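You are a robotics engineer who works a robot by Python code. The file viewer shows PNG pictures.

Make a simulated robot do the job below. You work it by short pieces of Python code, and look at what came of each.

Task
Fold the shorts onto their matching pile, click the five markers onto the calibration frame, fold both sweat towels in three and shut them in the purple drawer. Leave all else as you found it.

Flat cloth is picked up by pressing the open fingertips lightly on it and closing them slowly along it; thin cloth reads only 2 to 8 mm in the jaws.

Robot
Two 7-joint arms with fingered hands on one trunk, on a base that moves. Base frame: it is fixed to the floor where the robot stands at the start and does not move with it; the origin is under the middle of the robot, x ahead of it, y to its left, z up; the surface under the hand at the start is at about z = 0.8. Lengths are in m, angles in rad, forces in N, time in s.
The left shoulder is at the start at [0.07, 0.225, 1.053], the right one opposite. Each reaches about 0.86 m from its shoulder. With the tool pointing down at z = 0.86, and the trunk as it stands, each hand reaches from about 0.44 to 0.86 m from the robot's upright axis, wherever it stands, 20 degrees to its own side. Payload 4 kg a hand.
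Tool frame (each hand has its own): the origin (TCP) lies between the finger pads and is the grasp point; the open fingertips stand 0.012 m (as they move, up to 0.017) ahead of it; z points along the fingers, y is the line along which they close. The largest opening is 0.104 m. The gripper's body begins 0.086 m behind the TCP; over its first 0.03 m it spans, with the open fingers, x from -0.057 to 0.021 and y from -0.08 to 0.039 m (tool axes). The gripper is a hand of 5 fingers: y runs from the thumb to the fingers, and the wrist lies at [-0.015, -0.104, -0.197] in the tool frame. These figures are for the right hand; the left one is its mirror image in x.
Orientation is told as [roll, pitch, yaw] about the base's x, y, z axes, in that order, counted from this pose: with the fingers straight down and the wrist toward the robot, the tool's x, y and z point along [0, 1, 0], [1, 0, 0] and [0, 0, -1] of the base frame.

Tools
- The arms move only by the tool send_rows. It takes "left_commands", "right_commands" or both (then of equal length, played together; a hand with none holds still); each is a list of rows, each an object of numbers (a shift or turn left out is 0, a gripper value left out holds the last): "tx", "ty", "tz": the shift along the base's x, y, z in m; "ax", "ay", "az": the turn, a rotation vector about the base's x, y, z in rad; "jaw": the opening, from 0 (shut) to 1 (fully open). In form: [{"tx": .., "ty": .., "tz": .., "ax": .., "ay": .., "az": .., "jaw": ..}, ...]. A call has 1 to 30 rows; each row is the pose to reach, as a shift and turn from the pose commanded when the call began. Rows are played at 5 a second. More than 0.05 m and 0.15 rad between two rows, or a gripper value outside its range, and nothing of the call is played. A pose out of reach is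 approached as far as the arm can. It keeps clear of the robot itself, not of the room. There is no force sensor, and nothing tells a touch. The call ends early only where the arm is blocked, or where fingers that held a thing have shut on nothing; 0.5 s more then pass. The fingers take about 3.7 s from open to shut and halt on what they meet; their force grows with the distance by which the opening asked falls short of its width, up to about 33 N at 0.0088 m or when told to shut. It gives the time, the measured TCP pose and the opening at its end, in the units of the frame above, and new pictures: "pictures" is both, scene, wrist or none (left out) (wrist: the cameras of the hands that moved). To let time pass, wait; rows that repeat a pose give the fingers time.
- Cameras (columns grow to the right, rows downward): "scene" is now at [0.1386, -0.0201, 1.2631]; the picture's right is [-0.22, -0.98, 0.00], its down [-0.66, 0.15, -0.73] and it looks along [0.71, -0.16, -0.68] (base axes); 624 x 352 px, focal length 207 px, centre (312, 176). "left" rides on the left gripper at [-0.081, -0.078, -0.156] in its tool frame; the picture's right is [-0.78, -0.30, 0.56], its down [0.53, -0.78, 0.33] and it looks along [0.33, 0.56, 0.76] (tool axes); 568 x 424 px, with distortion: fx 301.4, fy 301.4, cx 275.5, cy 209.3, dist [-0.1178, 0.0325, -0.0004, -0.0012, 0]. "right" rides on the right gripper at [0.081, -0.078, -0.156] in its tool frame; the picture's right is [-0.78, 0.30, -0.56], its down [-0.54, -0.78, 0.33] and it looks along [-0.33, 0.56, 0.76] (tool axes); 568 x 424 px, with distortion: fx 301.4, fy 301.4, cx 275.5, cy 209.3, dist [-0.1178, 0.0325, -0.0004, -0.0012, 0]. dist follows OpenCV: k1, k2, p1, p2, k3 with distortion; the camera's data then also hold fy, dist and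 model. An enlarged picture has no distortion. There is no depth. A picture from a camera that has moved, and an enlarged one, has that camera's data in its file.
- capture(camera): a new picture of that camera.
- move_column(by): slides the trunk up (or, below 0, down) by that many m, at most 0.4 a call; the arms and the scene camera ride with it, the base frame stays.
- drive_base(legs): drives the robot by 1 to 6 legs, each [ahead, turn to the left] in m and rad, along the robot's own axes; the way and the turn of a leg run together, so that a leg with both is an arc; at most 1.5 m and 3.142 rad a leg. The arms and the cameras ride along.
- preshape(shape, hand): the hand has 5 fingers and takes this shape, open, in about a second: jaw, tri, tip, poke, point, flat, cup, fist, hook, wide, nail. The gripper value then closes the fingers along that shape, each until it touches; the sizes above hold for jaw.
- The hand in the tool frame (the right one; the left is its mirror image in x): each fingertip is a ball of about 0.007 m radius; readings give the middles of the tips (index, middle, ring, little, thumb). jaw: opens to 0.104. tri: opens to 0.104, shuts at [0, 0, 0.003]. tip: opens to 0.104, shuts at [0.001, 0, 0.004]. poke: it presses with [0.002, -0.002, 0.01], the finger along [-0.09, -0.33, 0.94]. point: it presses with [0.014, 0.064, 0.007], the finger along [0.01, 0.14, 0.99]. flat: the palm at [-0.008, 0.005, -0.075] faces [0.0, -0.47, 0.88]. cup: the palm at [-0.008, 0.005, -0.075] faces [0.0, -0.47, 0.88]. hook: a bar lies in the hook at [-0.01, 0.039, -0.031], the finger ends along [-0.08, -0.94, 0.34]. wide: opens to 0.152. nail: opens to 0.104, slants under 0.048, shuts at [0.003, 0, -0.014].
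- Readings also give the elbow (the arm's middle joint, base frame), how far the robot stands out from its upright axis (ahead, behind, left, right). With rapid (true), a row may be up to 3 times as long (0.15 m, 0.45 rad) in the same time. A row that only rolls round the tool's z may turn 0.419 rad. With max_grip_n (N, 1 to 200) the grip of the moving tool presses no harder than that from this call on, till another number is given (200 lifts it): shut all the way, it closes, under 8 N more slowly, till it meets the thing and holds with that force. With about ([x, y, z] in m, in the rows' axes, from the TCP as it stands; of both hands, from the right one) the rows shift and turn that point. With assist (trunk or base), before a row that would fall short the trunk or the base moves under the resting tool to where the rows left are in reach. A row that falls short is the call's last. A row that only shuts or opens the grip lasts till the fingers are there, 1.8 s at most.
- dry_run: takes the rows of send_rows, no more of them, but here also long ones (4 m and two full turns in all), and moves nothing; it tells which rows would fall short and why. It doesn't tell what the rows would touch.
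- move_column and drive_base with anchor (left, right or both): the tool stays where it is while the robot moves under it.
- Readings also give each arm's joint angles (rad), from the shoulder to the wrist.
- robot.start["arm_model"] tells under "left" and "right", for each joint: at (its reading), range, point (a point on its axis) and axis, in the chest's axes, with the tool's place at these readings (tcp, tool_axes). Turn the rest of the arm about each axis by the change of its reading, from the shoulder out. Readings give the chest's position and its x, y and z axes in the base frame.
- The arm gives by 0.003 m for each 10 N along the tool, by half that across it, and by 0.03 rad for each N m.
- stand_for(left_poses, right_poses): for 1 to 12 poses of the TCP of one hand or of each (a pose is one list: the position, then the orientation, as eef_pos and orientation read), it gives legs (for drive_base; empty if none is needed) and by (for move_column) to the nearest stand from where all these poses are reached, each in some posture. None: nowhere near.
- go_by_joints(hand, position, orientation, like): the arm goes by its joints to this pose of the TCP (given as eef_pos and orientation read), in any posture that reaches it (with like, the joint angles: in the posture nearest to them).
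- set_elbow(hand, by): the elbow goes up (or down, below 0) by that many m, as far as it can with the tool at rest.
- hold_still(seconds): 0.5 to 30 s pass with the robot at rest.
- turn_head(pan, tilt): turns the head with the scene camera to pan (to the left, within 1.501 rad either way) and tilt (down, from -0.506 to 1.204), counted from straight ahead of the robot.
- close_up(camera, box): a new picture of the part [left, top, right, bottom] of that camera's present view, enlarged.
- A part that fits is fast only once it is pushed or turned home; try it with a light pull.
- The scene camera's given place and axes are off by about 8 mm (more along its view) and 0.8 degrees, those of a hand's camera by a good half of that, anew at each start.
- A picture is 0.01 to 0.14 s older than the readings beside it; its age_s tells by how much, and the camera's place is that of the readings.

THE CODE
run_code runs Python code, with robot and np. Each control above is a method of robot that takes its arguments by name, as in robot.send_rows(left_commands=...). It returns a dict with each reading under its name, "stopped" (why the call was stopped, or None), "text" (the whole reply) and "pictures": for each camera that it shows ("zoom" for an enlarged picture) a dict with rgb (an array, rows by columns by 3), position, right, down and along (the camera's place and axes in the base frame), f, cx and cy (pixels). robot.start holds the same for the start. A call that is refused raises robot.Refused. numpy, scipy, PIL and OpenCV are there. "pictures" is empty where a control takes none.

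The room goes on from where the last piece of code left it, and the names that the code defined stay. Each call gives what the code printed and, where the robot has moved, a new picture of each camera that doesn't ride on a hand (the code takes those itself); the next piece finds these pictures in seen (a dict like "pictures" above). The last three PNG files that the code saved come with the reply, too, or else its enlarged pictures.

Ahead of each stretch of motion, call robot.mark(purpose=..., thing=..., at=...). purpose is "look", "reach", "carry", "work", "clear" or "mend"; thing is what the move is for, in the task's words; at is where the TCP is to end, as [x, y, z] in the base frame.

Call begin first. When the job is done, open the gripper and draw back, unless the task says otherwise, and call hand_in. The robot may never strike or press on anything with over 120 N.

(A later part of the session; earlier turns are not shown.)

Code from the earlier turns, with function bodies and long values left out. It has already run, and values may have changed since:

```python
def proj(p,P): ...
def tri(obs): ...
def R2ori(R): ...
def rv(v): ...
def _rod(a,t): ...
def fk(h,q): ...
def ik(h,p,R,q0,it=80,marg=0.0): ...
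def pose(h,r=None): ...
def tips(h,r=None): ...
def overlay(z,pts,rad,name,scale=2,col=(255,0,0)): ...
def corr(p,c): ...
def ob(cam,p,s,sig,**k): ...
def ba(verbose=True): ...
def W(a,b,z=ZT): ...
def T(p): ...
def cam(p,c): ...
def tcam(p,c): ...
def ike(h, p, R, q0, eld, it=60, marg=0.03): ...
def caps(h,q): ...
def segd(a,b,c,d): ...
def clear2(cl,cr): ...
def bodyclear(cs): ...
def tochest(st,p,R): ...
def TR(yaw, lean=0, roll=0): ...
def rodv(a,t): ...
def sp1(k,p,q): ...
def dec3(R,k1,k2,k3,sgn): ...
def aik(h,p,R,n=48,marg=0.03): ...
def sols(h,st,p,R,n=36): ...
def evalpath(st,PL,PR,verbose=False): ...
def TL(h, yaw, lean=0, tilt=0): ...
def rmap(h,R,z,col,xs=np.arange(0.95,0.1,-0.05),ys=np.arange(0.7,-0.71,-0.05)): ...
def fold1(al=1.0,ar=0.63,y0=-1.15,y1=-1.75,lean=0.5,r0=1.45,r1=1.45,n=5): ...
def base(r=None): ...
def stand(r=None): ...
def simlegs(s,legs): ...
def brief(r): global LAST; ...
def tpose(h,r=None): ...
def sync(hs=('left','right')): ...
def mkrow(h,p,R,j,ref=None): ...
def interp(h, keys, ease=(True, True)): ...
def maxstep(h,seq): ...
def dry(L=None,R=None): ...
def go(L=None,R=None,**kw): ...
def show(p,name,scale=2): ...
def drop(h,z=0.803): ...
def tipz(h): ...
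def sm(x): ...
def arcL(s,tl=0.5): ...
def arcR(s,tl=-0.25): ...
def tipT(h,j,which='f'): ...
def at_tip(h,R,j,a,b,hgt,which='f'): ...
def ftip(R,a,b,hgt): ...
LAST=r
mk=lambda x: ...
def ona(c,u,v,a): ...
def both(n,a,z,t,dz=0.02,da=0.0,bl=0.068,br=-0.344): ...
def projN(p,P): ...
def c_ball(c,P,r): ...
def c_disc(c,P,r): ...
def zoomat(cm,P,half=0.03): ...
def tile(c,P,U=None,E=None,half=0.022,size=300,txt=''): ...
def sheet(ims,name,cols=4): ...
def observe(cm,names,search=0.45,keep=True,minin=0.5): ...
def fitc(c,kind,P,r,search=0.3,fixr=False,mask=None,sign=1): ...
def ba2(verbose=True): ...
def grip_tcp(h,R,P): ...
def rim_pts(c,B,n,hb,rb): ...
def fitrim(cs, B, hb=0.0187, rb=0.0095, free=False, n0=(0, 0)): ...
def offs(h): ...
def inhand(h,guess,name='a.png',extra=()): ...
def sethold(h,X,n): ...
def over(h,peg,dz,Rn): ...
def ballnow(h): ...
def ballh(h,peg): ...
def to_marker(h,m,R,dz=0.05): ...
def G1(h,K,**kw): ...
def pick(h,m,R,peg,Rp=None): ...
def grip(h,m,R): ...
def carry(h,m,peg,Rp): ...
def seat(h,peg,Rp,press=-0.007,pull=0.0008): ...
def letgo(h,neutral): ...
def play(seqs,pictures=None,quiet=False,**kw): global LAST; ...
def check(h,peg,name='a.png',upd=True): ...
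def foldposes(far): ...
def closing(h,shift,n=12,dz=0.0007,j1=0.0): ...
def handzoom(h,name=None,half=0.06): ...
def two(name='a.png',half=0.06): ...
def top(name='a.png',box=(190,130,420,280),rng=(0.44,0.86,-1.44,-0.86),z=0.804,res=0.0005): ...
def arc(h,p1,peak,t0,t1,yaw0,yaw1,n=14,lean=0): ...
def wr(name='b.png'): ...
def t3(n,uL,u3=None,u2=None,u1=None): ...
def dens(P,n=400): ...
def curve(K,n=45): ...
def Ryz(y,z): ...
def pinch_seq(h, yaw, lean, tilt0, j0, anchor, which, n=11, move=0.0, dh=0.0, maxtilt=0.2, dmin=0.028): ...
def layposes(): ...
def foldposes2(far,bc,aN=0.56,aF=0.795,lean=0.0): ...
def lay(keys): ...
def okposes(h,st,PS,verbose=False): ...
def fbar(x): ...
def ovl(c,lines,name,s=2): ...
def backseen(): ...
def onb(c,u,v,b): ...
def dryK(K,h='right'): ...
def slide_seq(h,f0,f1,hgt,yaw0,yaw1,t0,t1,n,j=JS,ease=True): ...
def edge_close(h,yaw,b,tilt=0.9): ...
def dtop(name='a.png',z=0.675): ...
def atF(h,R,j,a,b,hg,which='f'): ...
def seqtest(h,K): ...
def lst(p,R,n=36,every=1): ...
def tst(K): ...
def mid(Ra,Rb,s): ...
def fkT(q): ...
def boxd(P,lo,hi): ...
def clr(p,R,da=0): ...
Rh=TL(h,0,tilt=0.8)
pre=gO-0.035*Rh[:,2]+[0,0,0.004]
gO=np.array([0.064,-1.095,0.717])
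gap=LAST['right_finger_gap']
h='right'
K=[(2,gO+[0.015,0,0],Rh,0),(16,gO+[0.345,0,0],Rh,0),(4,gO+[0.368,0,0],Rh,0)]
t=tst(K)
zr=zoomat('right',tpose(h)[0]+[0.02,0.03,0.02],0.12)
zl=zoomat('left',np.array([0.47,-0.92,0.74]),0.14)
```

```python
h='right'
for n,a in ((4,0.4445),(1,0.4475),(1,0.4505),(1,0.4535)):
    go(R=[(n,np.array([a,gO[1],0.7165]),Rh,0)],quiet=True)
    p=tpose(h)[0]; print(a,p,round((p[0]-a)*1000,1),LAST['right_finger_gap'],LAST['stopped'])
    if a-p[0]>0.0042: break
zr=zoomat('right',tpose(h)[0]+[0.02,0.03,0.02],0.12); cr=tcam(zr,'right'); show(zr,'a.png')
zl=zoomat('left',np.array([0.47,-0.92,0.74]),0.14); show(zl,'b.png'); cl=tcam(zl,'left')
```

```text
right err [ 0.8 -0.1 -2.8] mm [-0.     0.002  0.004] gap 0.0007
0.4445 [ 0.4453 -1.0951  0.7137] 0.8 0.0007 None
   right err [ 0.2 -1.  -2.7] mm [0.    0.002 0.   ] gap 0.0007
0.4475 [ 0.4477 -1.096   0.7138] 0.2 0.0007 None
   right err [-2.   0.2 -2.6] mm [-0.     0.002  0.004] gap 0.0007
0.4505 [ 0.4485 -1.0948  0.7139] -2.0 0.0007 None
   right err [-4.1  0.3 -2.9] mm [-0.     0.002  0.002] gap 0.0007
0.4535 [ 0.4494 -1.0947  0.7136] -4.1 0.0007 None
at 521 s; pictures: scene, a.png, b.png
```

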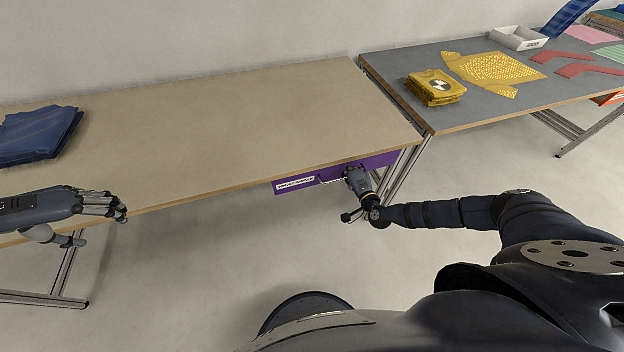

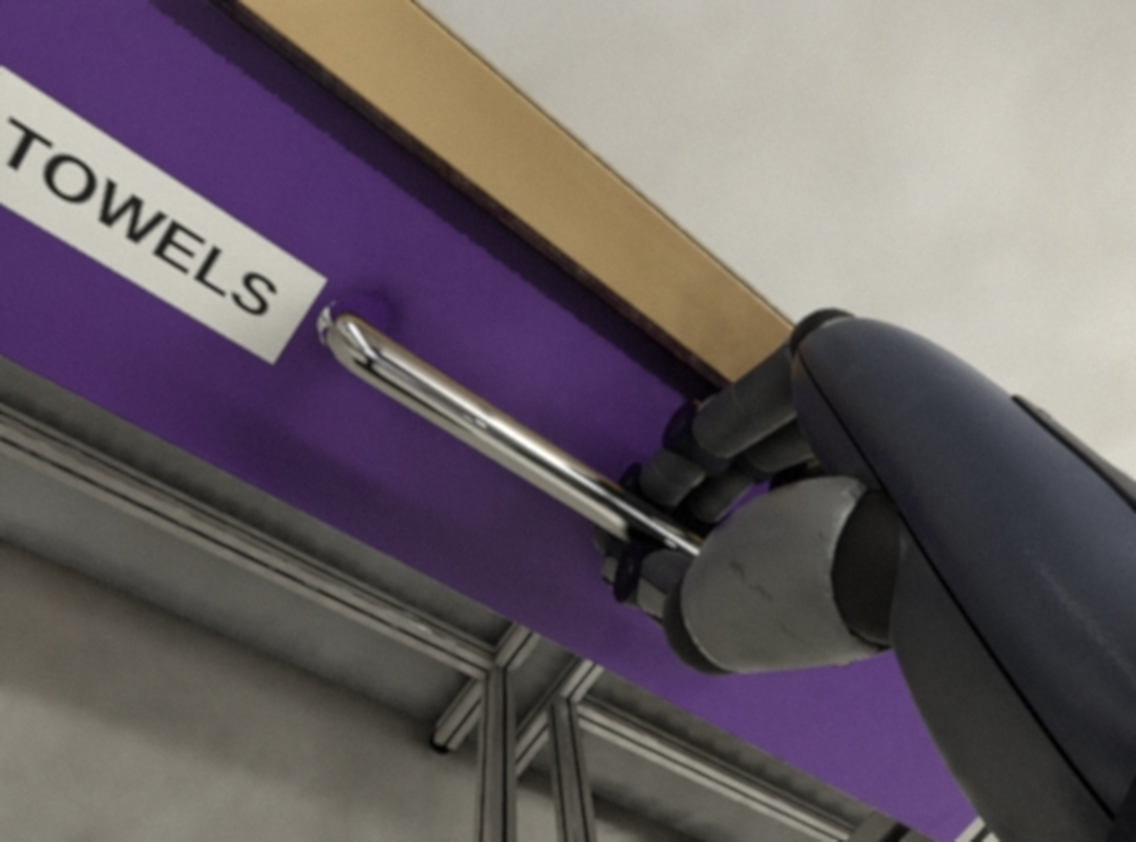

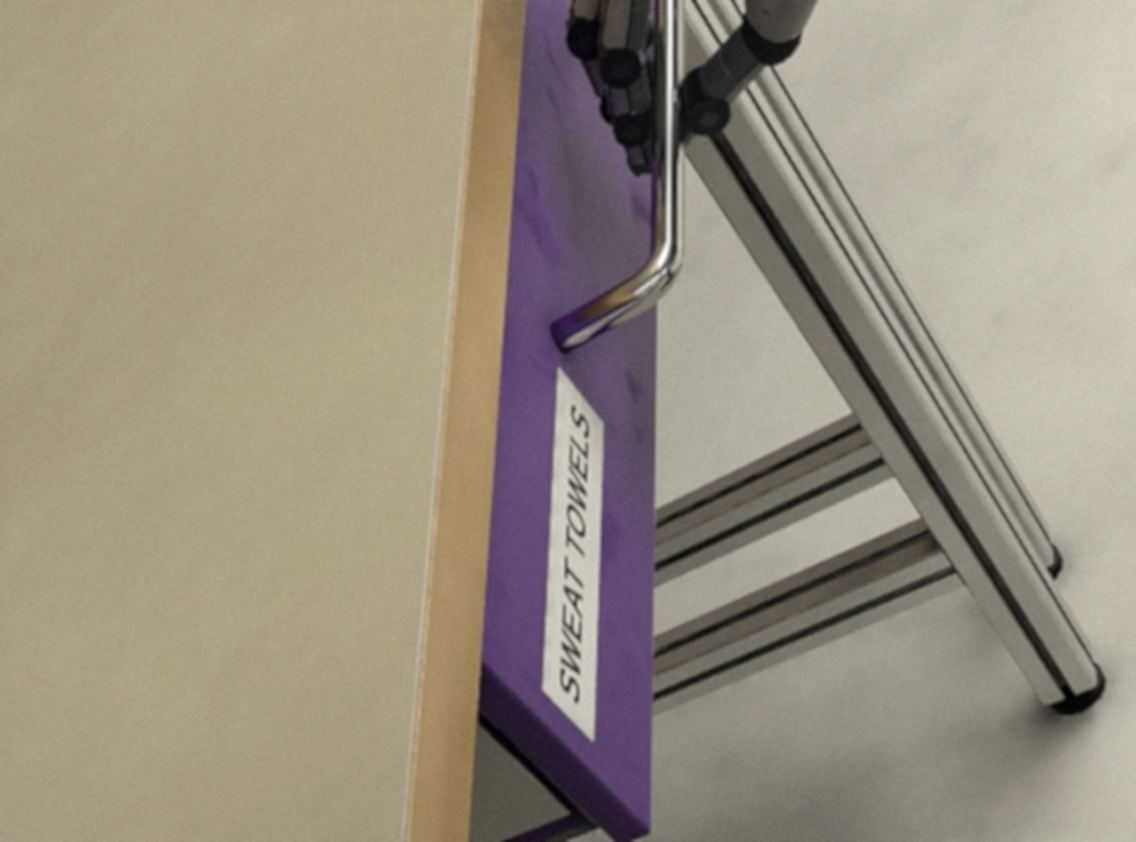

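```python
h='right'; g1=np.array([0.448,gO[1],0.7155]); g2=np.array([0.4445,gO[1],0.7165])
K=[(4,g1,Rh,0.17),(4,g2,Rh,0.34),(3,g2-0.04*Rh[:,2],Rh,0.36),(5,np.array([0.335,-1.10,0.81]),Rh,0.6),(4,np.array([0.29,-1.10,0.88]),TL(h,0,tilt=0.7),0.85)]
t=tst(K); print(t)
if t=='OK':
    robot.mark(purpose='clear',thing='purple drawer',at=W(*K[-1][1]).tolist())
    go(R=K,max_grip_n=200)
zl=zoomat('left',np.array([0.47,-0.92,0.74]),0.14); show(zl,'b.png'); cl=tcam(zl,'left')
zr=zoomat('right',np.array([0.48,-1.02,0.72]),0.22); 
if zr: cr=tcam(zr,'right'); show(zr,'a.png')
```

```text
OK
t 525.3 stop None base [-0.0848 -0.8027 -0.048 ] col 0.115
 left [ 0.3199 -0.47    0.96  ] ori [ 0.002 -0.105 -1.2  ] gap 0.0619 elbow [-0.   -0.25  1.19] q [ 1.08  1.7  -1.2   2.02  2.22 -0.98 -1.06]
 right [ 0.2894 -1.0998  0.8803] ori [ 0.002 -0.696 -0.001] gap 0.0864 elbow [-0.02 -1.36  1.13] q [ 0.52  1.49 -1.59  2.48  2.19  1.16 -1.12]
right joints allow a turn about the tool's z of: [0.175, -1.222]
   right err [-0.6  0.2  0.3] mm [0.002 0.004 0.   ] gap 0.0864
at 525 s; pictures: scene, b.png, a.png
```

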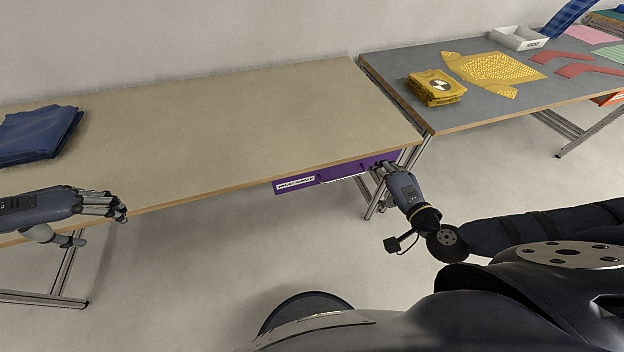

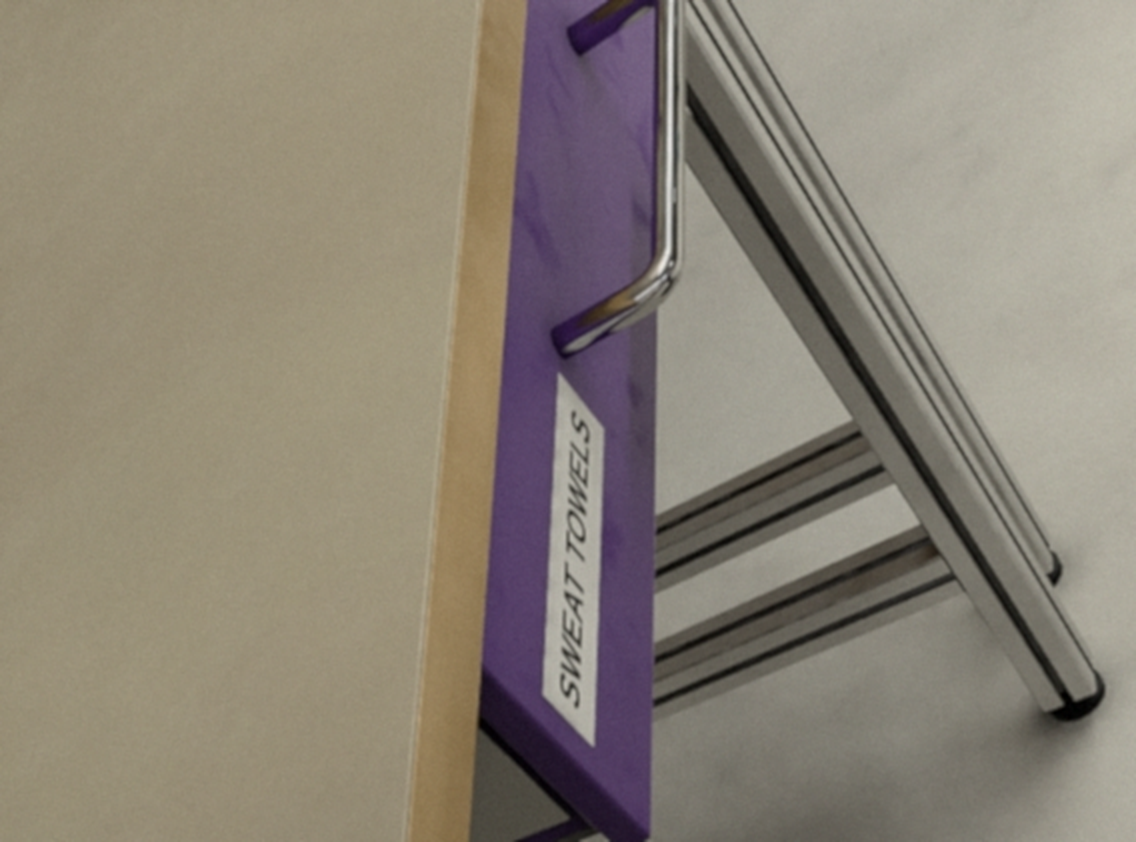

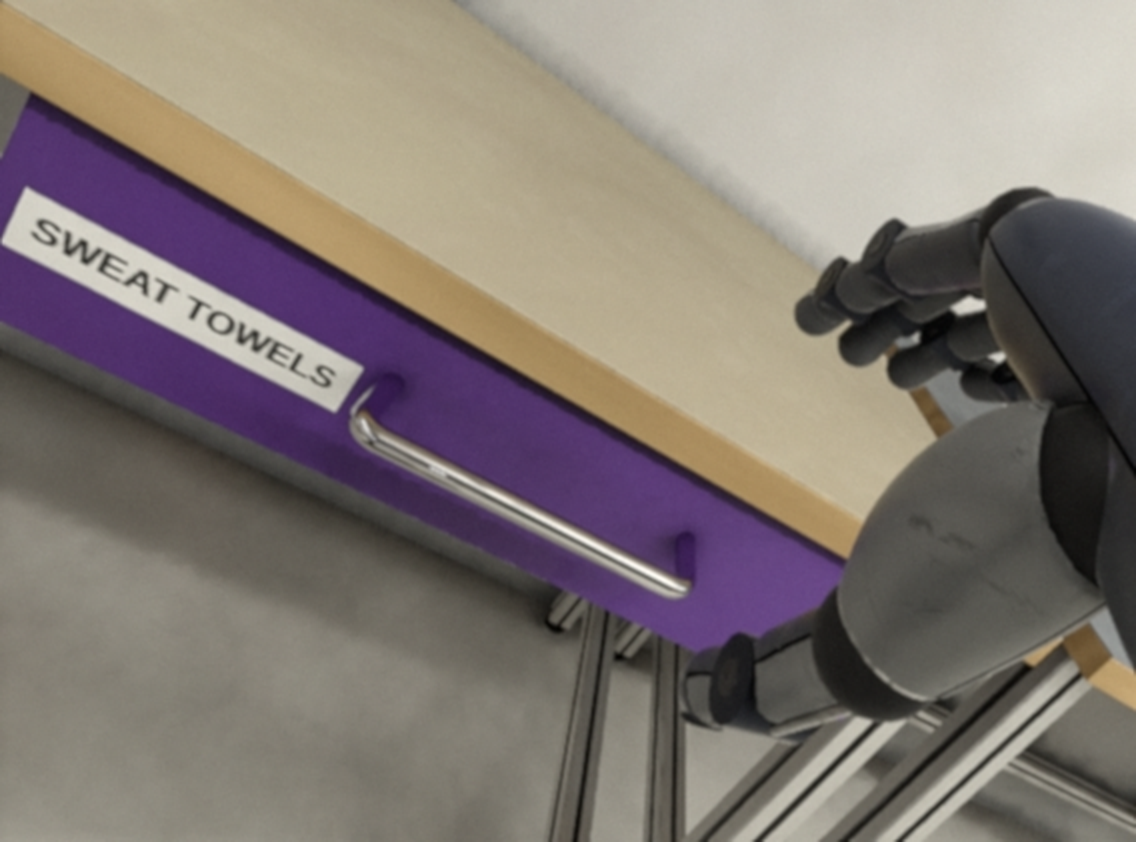

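```python
print('label TR',tri([(cl,559/2,375/2),(cr,364/2,367/2)]),'label BR',tri([(cl,604/2,428/2),(cr,337/2,412/2)]),'label TL',tri([(cl,542/2,696/2),(cr,25/2,187/2)]))
robot.mark(purpose='look',thing='shorts and calibration frame',at=W(*tpose('right')[0]).tolist())
r=robot.turn_head(pan=0.95,tilt=0.6); brief(r)
zs=zoomat('scene',np.array([0.68,-0.05,0.83]),0.3); show(zs,'a.png')
```

```text
label TR (array([ 0.4876, -0.9829,  0.7221]), [0.0002, 0.0002]) label BR (array([ 0.4869, -0.9839,  0.6923]), [0.0001, 0.0001]) label TL (array([ 0.4865, -0.8314,  0.7227]), [0.0006, 0.0006])
t 527.1 stop None base [-0.0848 -0.8027 -0.048 ] col 0.115
 left [ 0.32   -0.47    0.9601] ori [ 0.002 -0.105 -1.2  ] gap 0.0619 elbow [-0.   -0.25  1.19] q [ 1.08  1.7  -1.2   2.02  2.22 -0.98 -1.06]
 right [ 0.2897 -1.0999  0.8799] ori [ 0.002 -0.698 -0.001] gap 0.0864 elbow [-0.02 -1.36  1.13] q [ 0.51  1.49 -1.59  2.48  2.19  1.16 -1.12]
at 527 s; pictures: scene, a.png
```

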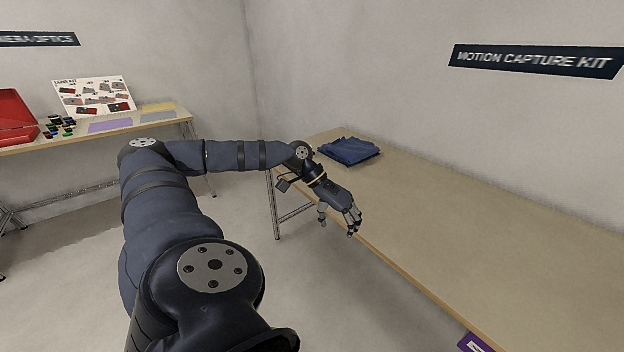

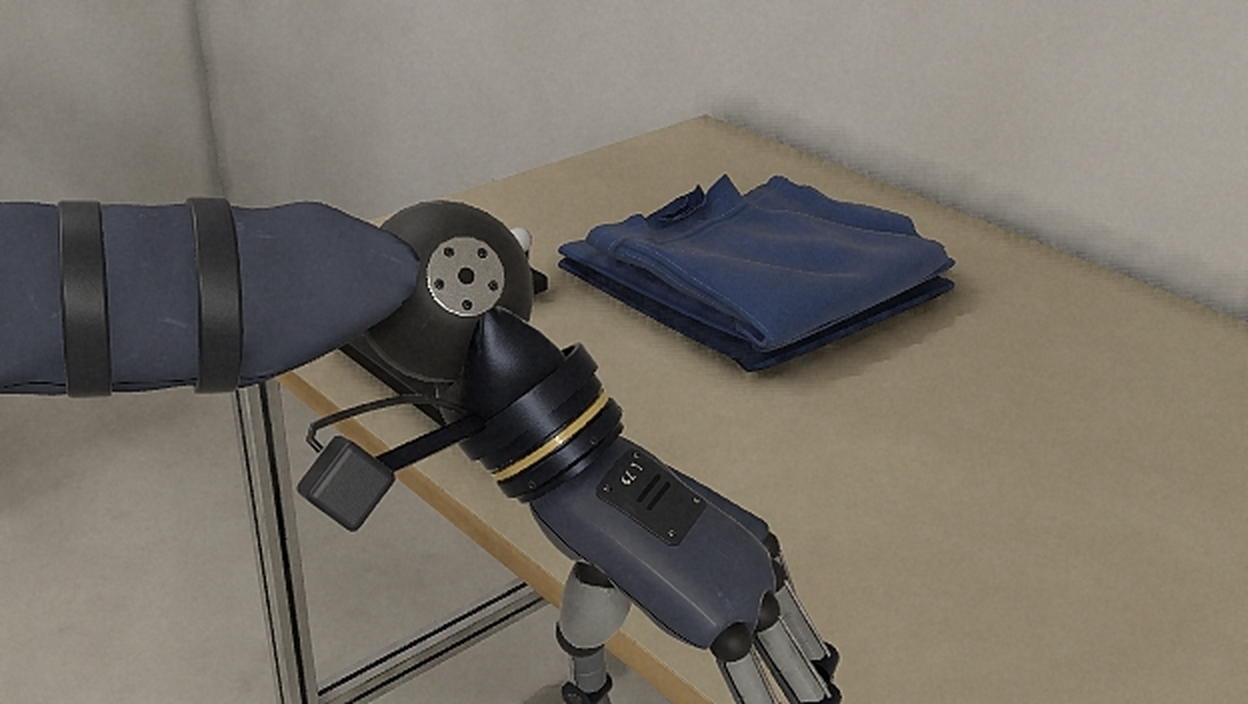

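```python
pl,Rl=tpose('left')
K=[(6,pl+[-0.07,-0.03,-0.09],Rl,0.85)]
t=dryK(K,'left'); print(t)
if t.startswith('every'):
    robot.mark(purpose='clear',thing='left hand',at=W(*K[-1][1]).tolist())
    go(L=K)
zs=zoomat('scene',np.array([0.56,0.17,0.82]),0.15); show(zs,'a.png')
```

```text
every row is in reach
t 528.7 stop None base [-0.0848 -0.8027 -0.048 ] col 0.115
 left [ 0.2496 -0.5004  0.8703] ori [ 0.004 -0.105 -1.199] gap 0.0878 elbow [-0.03 -0.26  1.2 ] q [ 0.92  1.79 -1.44  2.22  2.16 -0.61 -1.22]
 right [ 0.2896 -1.0999  0.8799] ori [ 0.002 -0.698 -0.001] gap 0.0864 elbow [-0.02 -1.36  1.13] q [ 0.51  1.49 -1.59  2.48  2.19  1.16 -1.12]
left joints allow a turn about the tool's z of: [2.967, -0.349]
   left err [-0.4 -0.5  0.2] mm [ 0.001 -0.002  0.001] gap 0.0878
at 529 s; pictures: scene, a.png
```

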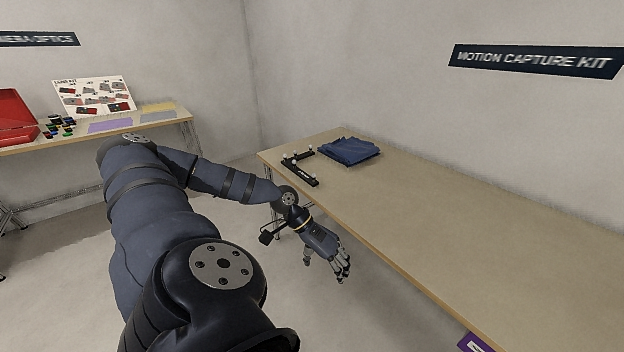

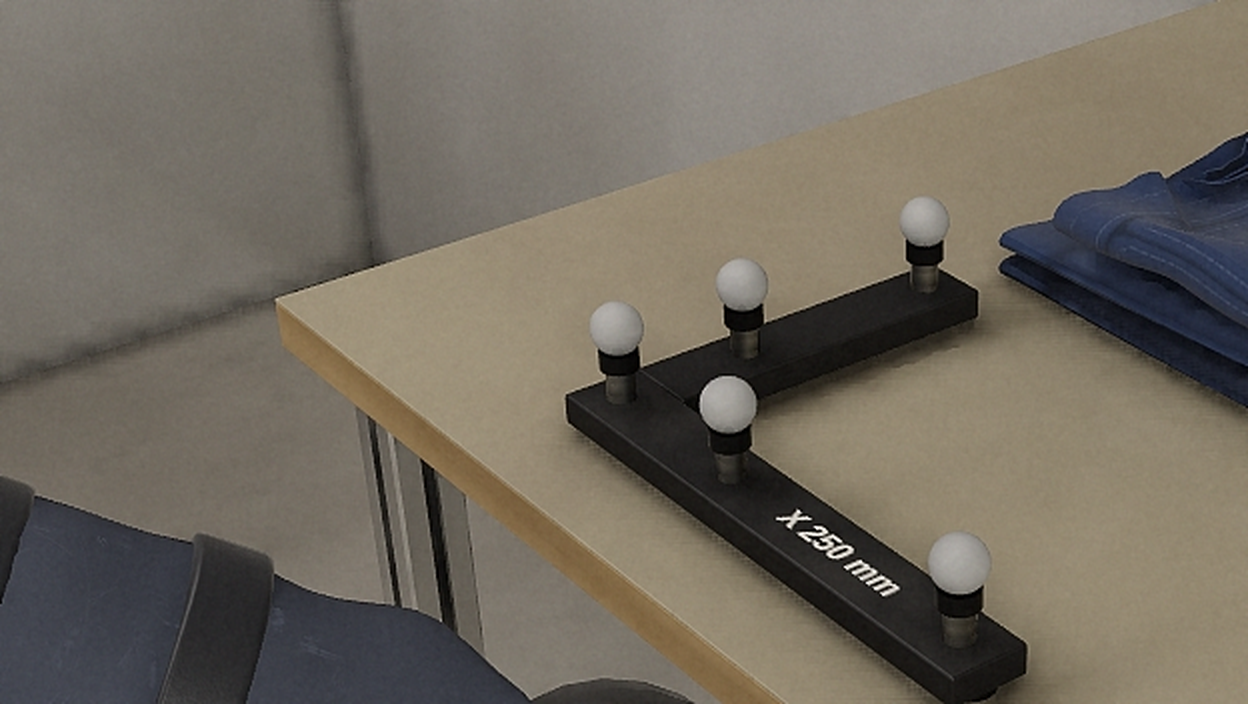

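Request:
hand_in()

```text
Handed in.
```

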